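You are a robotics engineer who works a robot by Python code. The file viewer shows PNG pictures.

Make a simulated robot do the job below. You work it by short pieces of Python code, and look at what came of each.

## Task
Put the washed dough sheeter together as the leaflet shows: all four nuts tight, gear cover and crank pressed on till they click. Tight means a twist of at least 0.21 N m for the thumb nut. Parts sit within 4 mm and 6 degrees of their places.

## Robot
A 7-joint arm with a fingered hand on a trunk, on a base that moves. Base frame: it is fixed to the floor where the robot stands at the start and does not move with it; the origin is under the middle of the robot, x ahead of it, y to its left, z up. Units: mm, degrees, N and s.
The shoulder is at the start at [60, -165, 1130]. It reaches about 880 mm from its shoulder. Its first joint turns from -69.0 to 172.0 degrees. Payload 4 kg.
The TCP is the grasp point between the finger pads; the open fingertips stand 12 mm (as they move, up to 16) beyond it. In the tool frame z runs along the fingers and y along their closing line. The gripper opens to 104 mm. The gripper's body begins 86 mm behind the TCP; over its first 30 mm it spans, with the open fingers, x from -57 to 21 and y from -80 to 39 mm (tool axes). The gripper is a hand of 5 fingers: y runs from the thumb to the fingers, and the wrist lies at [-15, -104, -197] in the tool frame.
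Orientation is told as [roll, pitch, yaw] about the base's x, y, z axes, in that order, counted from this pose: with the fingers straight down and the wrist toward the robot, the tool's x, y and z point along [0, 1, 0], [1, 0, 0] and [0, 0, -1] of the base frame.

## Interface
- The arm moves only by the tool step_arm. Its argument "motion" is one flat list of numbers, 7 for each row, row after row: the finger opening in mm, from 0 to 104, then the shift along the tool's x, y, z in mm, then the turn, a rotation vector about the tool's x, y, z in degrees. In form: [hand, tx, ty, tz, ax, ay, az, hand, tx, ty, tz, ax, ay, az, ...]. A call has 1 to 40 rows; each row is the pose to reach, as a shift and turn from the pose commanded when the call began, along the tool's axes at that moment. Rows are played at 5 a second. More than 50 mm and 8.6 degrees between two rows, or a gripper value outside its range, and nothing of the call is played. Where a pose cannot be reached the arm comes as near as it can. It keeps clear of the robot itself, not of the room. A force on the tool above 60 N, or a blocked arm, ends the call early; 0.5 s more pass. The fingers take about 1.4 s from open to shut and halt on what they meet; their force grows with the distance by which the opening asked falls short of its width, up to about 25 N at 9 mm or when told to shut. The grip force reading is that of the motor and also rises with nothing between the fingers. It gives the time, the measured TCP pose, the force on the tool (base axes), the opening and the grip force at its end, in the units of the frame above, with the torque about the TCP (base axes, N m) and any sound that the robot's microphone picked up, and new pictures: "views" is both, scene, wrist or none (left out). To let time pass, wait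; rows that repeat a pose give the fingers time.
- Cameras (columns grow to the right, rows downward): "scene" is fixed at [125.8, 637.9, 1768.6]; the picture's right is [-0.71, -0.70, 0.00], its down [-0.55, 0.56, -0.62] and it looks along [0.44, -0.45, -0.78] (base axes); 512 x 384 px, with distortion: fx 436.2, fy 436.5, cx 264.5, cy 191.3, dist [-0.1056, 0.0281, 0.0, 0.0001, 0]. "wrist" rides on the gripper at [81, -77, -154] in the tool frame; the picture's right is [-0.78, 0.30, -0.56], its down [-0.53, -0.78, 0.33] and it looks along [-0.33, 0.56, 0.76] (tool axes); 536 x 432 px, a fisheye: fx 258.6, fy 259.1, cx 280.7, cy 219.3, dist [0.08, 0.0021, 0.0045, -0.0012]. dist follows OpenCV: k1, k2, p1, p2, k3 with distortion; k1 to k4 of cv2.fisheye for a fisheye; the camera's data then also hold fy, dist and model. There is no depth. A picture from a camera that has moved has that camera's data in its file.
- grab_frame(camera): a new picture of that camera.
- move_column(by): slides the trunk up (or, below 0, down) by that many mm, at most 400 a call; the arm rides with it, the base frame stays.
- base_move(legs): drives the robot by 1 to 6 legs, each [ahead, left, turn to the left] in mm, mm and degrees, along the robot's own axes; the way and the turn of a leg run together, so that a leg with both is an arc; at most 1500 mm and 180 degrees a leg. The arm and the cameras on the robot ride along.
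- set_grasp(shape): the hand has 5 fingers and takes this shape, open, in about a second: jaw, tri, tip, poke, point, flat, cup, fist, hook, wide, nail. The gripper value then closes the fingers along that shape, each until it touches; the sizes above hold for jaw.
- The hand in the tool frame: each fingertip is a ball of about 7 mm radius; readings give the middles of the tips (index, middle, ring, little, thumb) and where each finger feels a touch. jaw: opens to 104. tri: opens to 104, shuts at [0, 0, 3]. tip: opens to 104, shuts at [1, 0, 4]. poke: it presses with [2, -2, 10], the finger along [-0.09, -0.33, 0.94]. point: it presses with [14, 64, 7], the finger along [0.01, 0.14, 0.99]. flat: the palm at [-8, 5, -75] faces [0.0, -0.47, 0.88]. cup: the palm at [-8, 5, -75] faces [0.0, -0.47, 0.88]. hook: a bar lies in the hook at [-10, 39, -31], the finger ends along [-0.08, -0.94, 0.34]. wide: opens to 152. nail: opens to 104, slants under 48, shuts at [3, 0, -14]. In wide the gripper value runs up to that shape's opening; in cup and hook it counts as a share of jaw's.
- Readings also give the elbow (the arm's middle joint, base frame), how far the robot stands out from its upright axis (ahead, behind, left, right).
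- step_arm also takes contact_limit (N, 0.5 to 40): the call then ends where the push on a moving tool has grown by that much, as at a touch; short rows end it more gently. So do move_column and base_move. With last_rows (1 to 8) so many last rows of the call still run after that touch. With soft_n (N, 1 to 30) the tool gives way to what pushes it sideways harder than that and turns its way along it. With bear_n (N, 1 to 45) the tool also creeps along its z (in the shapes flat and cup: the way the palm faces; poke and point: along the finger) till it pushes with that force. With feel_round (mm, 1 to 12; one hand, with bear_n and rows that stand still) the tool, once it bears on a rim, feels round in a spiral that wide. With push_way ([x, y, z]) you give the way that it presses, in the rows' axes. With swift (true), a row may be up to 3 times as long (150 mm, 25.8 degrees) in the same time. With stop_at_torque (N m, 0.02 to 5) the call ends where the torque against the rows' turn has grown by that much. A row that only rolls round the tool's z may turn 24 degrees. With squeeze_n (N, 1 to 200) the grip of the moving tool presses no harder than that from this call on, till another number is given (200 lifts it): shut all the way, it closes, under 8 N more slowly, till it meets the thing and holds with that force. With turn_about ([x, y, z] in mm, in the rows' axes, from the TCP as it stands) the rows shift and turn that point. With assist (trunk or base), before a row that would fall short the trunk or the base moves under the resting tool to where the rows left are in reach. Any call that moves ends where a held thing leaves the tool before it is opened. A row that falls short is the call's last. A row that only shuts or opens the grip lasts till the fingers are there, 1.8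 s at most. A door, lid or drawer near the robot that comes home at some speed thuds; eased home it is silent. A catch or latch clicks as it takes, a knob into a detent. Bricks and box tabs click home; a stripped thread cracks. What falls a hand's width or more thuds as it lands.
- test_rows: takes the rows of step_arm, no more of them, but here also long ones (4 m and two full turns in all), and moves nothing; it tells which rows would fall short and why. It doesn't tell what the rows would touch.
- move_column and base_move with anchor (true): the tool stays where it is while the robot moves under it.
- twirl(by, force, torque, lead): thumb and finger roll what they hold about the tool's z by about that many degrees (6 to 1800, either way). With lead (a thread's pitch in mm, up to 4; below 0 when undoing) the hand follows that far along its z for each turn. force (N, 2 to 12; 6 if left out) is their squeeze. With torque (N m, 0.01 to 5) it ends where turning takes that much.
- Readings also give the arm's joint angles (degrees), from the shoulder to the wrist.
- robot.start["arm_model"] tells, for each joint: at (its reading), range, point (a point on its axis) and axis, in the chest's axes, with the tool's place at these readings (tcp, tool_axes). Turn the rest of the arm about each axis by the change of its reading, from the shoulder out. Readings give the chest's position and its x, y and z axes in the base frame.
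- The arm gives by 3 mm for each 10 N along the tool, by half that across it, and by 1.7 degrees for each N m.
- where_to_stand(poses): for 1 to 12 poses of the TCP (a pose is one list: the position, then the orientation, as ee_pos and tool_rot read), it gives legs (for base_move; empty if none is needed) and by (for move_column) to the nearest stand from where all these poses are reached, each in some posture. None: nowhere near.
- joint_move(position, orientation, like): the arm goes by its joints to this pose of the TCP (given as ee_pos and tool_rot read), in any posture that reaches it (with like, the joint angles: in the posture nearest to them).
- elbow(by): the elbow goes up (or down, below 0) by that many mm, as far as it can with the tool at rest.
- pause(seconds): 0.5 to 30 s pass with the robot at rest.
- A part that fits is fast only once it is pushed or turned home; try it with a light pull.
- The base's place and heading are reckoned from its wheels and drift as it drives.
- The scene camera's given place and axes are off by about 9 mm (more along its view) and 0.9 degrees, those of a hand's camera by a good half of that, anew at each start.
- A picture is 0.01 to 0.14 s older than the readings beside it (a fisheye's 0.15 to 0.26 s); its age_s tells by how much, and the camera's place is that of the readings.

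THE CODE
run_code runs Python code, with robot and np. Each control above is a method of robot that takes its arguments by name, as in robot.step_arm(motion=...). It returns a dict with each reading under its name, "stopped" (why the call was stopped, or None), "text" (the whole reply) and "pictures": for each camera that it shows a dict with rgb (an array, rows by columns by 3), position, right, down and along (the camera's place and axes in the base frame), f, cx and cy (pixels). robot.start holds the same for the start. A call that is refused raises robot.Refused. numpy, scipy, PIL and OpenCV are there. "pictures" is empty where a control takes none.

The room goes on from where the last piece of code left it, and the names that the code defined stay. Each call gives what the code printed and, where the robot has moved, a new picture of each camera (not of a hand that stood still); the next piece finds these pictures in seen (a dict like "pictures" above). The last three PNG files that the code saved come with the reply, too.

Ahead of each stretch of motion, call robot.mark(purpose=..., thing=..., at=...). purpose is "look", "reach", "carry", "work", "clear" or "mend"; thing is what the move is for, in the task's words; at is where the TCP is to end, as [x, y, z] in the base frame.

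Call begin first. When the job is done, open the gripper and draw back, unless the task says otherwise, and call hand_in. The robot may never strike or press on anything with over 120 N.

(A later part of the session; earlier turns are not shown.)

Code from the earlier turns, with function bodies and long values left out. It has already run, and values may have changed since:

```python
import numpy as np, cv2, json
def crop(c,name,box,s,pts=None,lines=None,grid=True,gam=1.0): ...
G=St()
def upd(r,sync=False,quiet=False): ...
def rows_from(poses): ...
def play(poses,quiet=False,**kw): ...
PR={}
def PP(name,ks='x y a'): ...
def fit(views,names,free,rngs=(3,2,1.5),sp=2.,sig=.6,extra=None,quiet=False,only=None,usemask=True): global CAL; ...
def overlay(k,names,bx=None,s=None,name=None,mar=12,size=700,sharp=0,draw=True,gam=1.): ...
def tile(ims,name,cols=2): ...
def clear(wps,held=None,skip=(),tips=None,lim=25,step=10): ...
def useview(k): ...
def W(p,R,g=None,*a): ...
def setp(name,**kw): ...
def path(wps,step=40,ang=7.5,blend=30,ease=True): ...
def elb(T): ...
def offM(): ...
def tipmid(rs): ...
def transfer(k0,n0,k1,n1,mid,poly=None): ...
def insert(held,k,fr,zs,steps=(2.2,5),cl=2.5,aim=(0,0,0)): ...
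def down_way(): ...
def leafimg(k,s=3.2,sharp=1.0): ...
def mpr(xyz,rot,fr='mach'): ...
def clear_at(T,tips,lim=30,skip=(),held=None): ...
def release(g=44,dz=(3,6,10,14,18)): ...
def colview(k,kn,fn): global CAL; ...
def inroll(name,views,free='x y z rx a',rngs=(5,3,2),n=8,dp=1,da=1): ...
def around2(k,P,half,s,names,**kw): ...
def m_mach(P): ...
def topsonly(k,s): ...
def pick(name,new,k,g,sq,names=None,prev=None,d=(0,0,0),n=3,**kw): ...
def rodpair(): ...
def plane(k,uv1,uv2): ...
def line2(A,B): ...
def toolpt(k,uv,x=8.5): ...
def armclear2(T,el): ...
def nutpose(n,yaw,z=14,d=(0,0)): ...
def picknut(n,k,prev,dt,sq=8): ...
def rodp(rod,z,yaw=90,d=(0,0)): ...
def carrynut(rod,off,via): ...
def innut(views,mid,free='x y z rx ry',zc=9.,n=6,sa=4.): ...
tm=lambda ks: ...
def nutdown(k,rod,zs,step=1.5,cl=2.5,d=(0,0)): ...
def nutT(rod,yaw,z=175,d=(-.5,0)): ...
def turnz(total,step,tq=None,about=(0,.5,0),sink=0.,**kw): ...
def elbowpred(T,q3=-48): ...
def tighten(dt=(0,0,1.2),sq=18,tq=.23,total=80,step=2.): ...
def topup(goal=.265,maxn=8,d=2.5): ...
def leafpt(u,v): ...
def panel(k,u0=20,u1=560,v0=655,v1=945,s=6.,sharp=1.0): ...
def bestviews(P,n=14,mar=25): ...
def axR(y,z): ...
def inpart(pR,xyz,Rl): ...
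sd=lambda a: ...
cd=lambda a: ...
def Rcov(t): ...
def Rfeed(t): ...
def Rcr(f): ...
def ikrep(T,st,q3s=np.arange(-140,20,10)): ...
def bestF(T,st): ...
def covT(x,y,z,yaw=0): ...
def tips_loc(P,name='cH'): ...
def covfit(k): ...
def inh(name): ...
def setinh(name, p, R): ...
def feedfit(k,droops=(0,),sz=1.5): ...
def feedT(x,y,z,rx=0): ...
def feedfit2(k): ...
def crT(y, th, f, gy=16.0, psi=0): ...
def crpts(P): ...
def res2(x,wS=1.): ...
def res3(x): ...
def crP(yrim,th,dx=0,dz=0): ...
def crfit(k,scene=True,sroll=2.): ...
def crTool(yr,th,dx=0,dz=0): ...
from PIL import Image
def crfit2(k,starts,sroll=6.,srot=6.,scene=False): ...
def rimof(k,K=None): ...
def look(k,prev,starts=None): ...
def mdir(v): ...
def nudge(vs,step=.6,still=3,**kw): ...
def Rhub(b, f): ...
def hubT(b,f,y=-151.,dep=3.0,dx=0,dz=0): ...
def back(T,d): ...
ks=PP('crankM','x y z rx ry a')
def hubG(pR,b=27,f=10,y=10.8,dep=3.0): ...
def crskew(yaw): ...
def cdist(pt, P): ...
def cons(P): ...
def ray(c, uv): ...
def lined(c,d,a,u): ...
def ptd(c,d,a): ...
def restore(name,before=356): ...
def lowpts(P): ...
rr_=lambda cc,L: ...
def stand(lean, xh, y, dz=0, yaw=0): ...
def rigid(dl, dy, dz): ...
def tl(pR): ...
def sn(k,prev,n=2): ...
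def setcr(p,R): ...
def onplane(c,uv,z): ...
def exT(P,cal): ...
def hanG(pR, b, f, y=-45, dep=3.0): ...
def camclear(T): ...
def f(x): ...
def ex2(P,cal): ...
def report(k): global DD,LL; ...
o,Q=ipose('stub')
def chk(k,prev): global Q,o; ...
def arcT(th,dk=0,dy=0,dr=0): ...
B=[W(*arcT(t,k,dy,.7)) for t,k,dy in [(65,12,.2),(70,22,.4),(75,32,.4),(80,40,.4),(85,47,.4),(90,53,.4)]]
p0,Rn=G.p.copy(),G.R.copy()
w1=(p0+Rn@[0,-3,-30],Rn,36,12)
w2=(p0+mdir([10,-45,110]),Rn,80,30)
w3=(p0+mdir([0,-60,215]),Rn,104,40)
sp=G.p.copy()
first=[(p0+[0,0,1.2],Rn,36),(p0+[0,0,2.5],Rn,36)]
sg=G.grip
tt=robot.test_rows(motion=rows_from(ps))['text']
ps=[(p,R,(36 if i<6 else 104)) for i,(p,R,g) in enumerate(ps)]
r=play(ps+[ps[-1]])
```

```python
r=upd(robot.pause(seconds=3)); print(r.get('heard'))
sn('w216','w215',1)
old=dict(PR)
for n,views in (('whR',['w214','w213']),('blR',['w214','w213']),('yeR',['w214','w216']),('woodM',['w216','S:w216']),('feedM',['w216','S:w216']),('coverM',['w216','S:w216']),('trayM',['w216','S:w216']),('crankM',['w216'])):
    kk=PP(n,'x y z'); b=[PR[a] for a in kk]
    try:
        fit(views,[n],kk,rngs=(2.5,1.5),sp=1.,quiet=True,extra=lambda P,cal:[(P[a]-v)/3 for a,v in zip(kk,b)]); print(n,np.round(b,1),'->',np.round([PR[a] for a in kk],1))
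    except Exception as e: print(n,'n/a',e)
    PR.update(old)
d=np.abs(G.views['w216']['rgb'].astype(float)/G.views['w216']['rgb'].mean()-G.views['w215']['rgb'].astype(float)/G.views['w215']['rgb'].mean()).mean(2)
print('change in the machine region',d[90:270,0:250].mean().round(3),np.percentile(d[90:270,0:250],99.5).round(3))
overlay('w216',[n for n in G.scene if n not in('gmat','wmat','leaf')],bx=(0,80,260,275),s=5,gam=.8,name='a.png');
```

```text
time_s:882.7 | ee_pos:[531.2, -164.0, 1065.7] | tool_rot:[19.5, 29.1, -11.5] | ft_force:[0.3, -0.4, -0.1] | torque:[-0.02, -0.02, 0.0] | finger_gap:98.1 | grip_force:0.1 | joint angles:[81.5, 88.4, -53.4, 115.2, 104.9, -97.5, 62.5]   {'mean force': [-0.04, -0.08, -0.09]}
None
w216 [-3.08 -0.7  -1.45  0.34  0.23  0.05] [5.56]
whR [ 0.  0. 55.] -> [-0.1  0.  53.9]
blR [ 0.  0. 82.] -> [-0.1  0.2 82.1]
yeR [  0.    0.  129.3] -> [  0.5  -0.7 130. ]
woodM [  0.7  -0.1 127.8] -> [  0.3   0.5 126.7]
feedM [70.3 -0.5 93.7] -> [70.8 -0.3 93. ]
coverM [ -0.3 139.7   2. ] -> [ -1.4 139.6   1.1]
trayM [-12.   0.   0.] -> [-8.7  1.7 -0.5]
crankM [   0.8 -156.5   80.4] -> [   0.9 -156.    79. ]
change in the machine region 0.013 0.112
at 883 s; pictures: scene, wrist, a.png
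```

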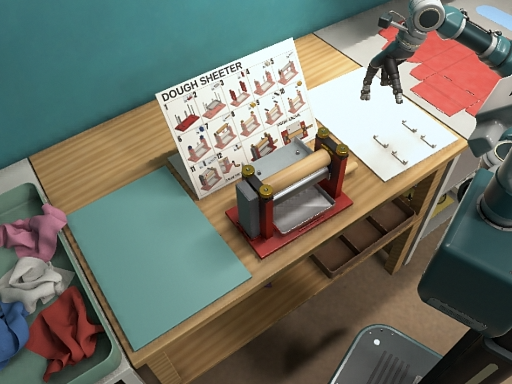

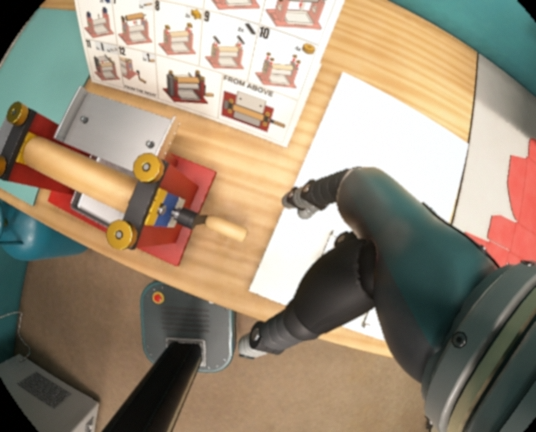

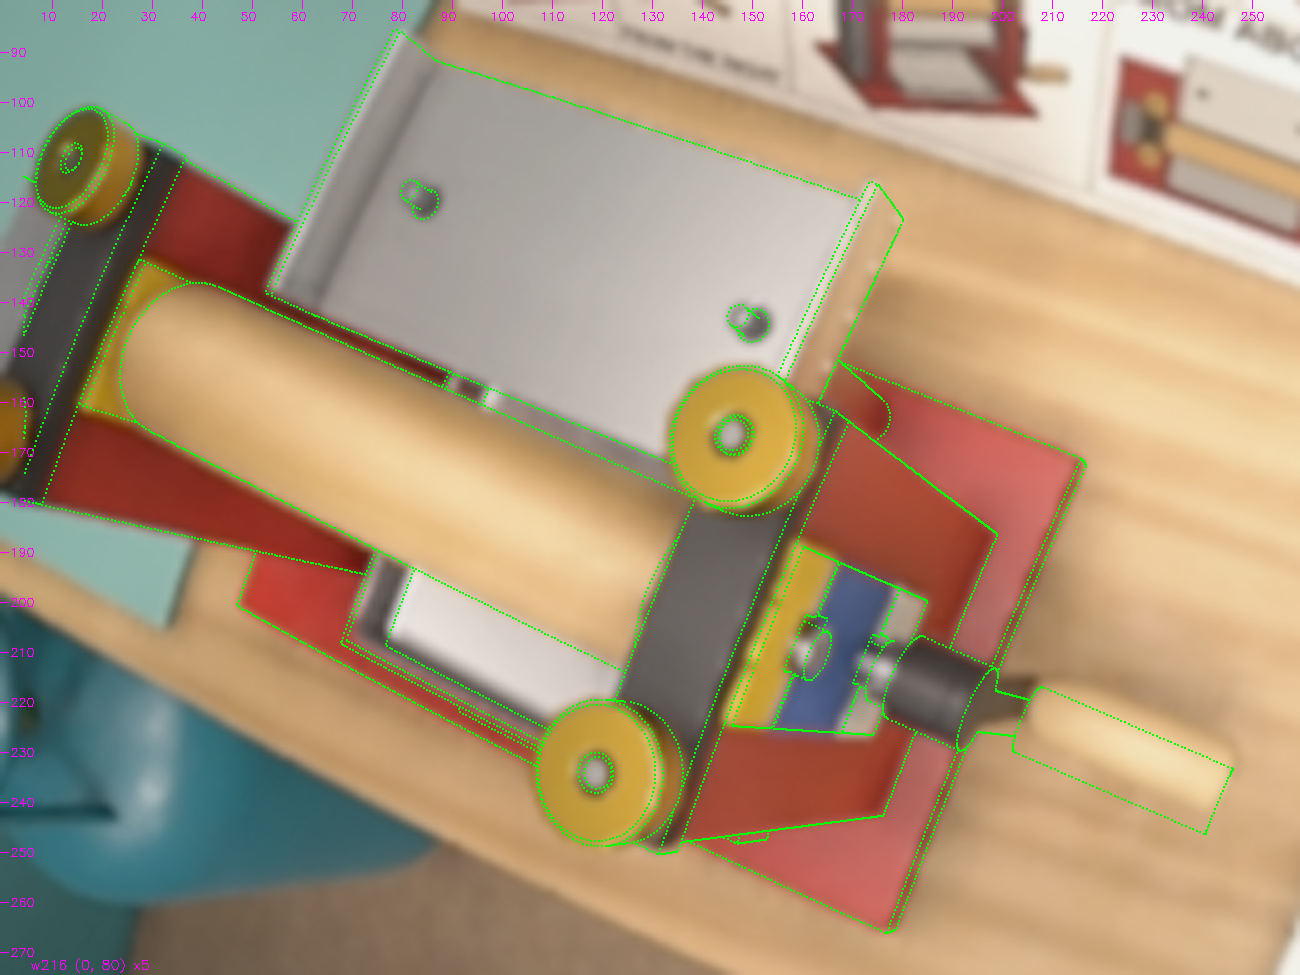

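```python
setp('crankM',x=0.3,y=-156.4,z=80.6,rx=0.,ry=-5.,a=0.)
fit(['w216','S:w216'],['crankM'],ks,rngs=(3,2,1.5),extra=lambda P,cal:[(P['crankM.x']-.1)/1,(P['crankM.z']-80.6)/.7],sp=1.)
cand=[k for k in G.views if isinstance(G.views[k],dict) and 'S' in G.views[k] and 'trayM' in G.views[k].get('inst',[])]
print(cand[:8],len(cand))
sel=[cand[0],cand[len(cand)//3],'w191','w216']
tile([crop(G.views[k]['S'],None,(262,175,348,245),8,gam=.8) for k in sel],'a.png',2); print(sel)
overlay('w216',['crankM','trayM','ribs'],bx=(50,175,260,265),s=6,gam=.8,name='b.png');
```

```text
crankM.x=0.81(0.30) crankM.y=-156.38(0.35) crankM.z=80.37(0.65) crankM.rx=0.49(0.50) crankM.ry=-5.30(0.61) crankM.a=-0.44(0.75)
{'w216': (292, 0.36), 'S:w216': (39, 0.53)}
['w13', 'w14', 'w15', 'w16', 'w17', 'w18', 'w19', 'w20'] 203
['w13', 'w80', 'w191', 'w216']
at 883 s; pictures: a.png, b.png
```

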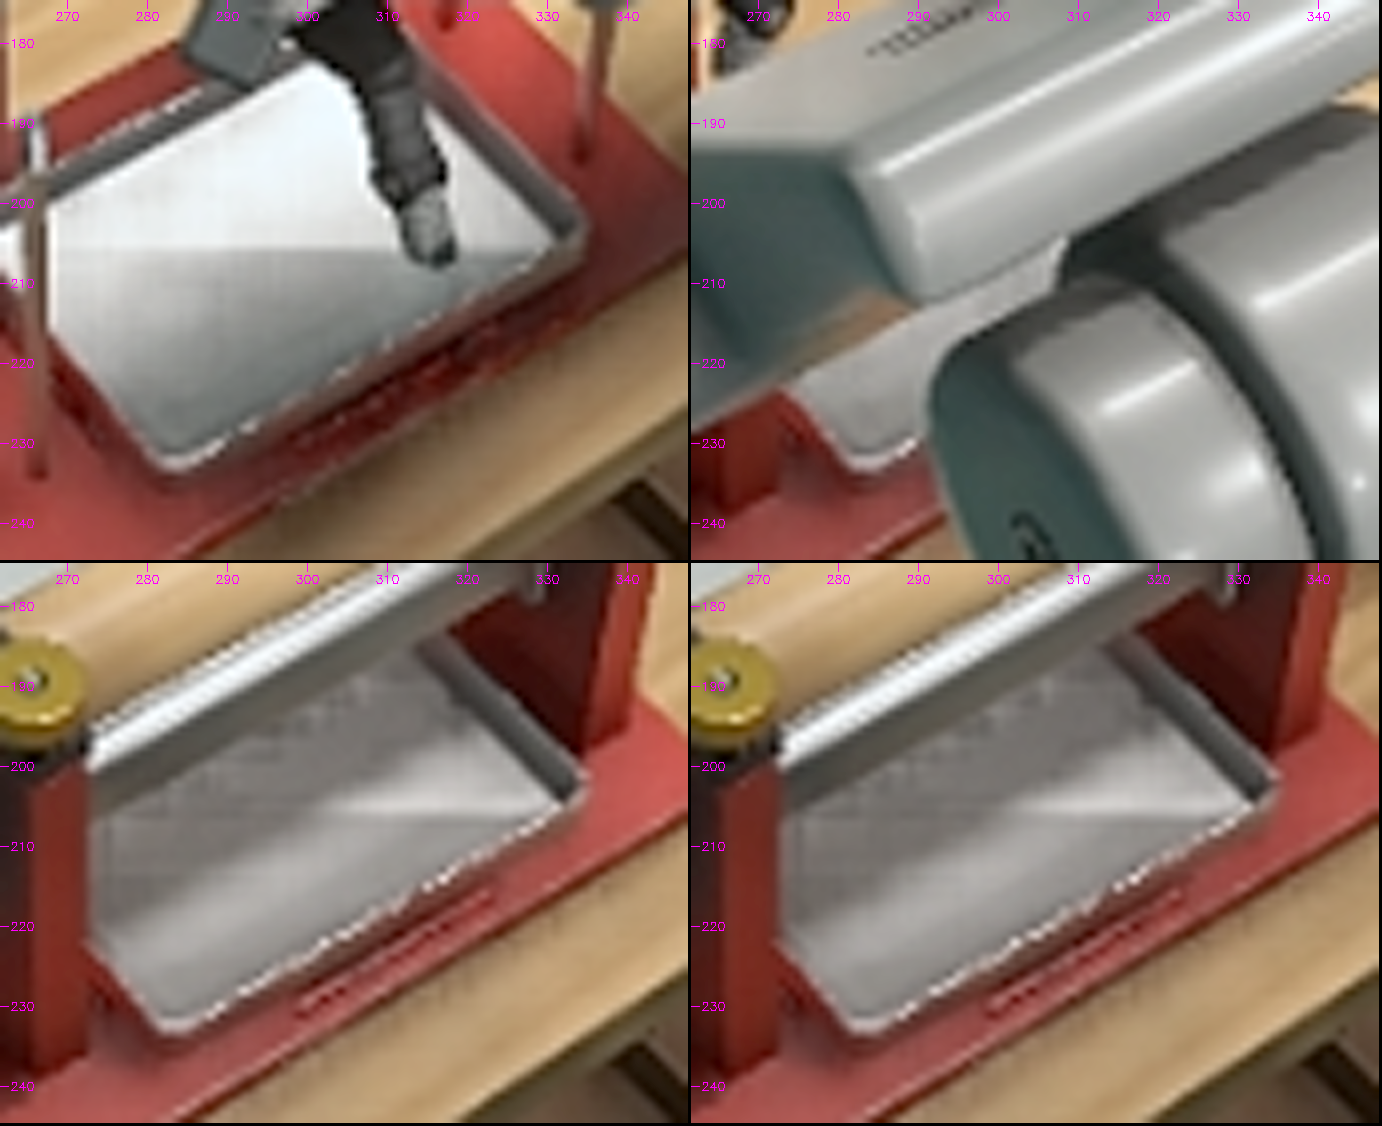

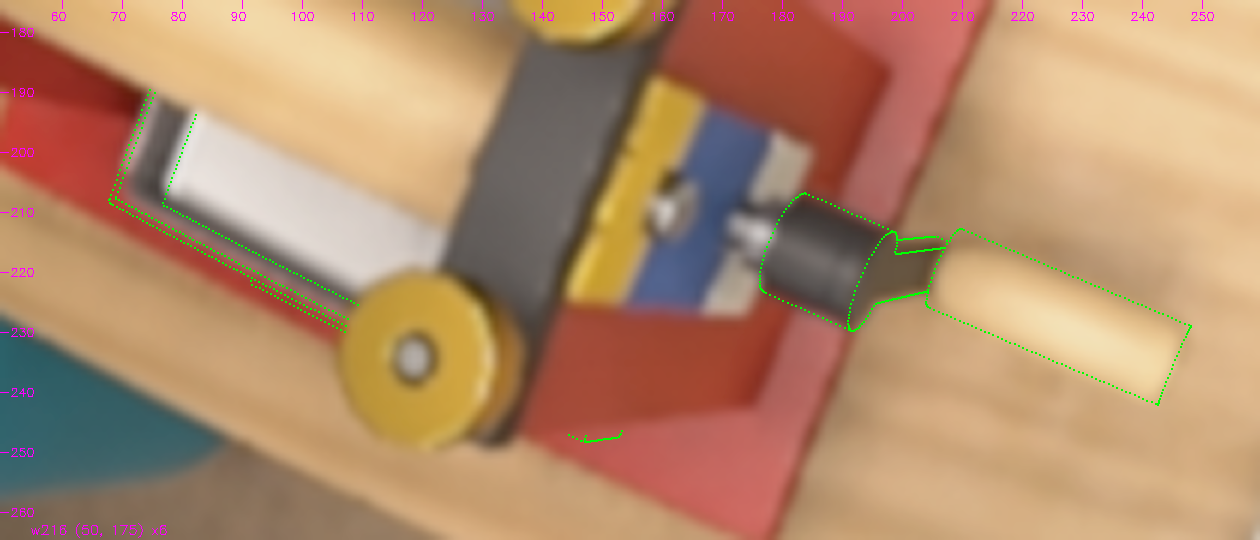

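```python
print({k:round(PR[k],1) for k in ('kb','kf','ky','kh','tx','ty','th')},'rib centre',round((PR['kb']+PR['kf'])/2,1))
kk=PP('trayM','x y z a'); old=dict(PR)
fit(['w13','w14','w15','w16'],['trayM'],kk,rngs=(3,2,1.5),sp=1.5); PR.update(old)
```

```text
{'kb': 51.0, 'kf': -74.1, 'ky': 87.3, 'kh': 6.8, 'tx': 60, 'ty': 85, 'th': 24} rib centre -11.5
trayM.x=-10.85(0.18) trayM.y=1.10(0.14) trayM.z=1.98(0.38) trayM.a=0.02(0.13)
{'w13': (802, 0.52), 'w14': (638, 0.52), 'w15': (260, 0.55)}
at 883 s; pictures: none, as the robot has not moved
```

Request:
hand_in()

```text
Handed in.
```

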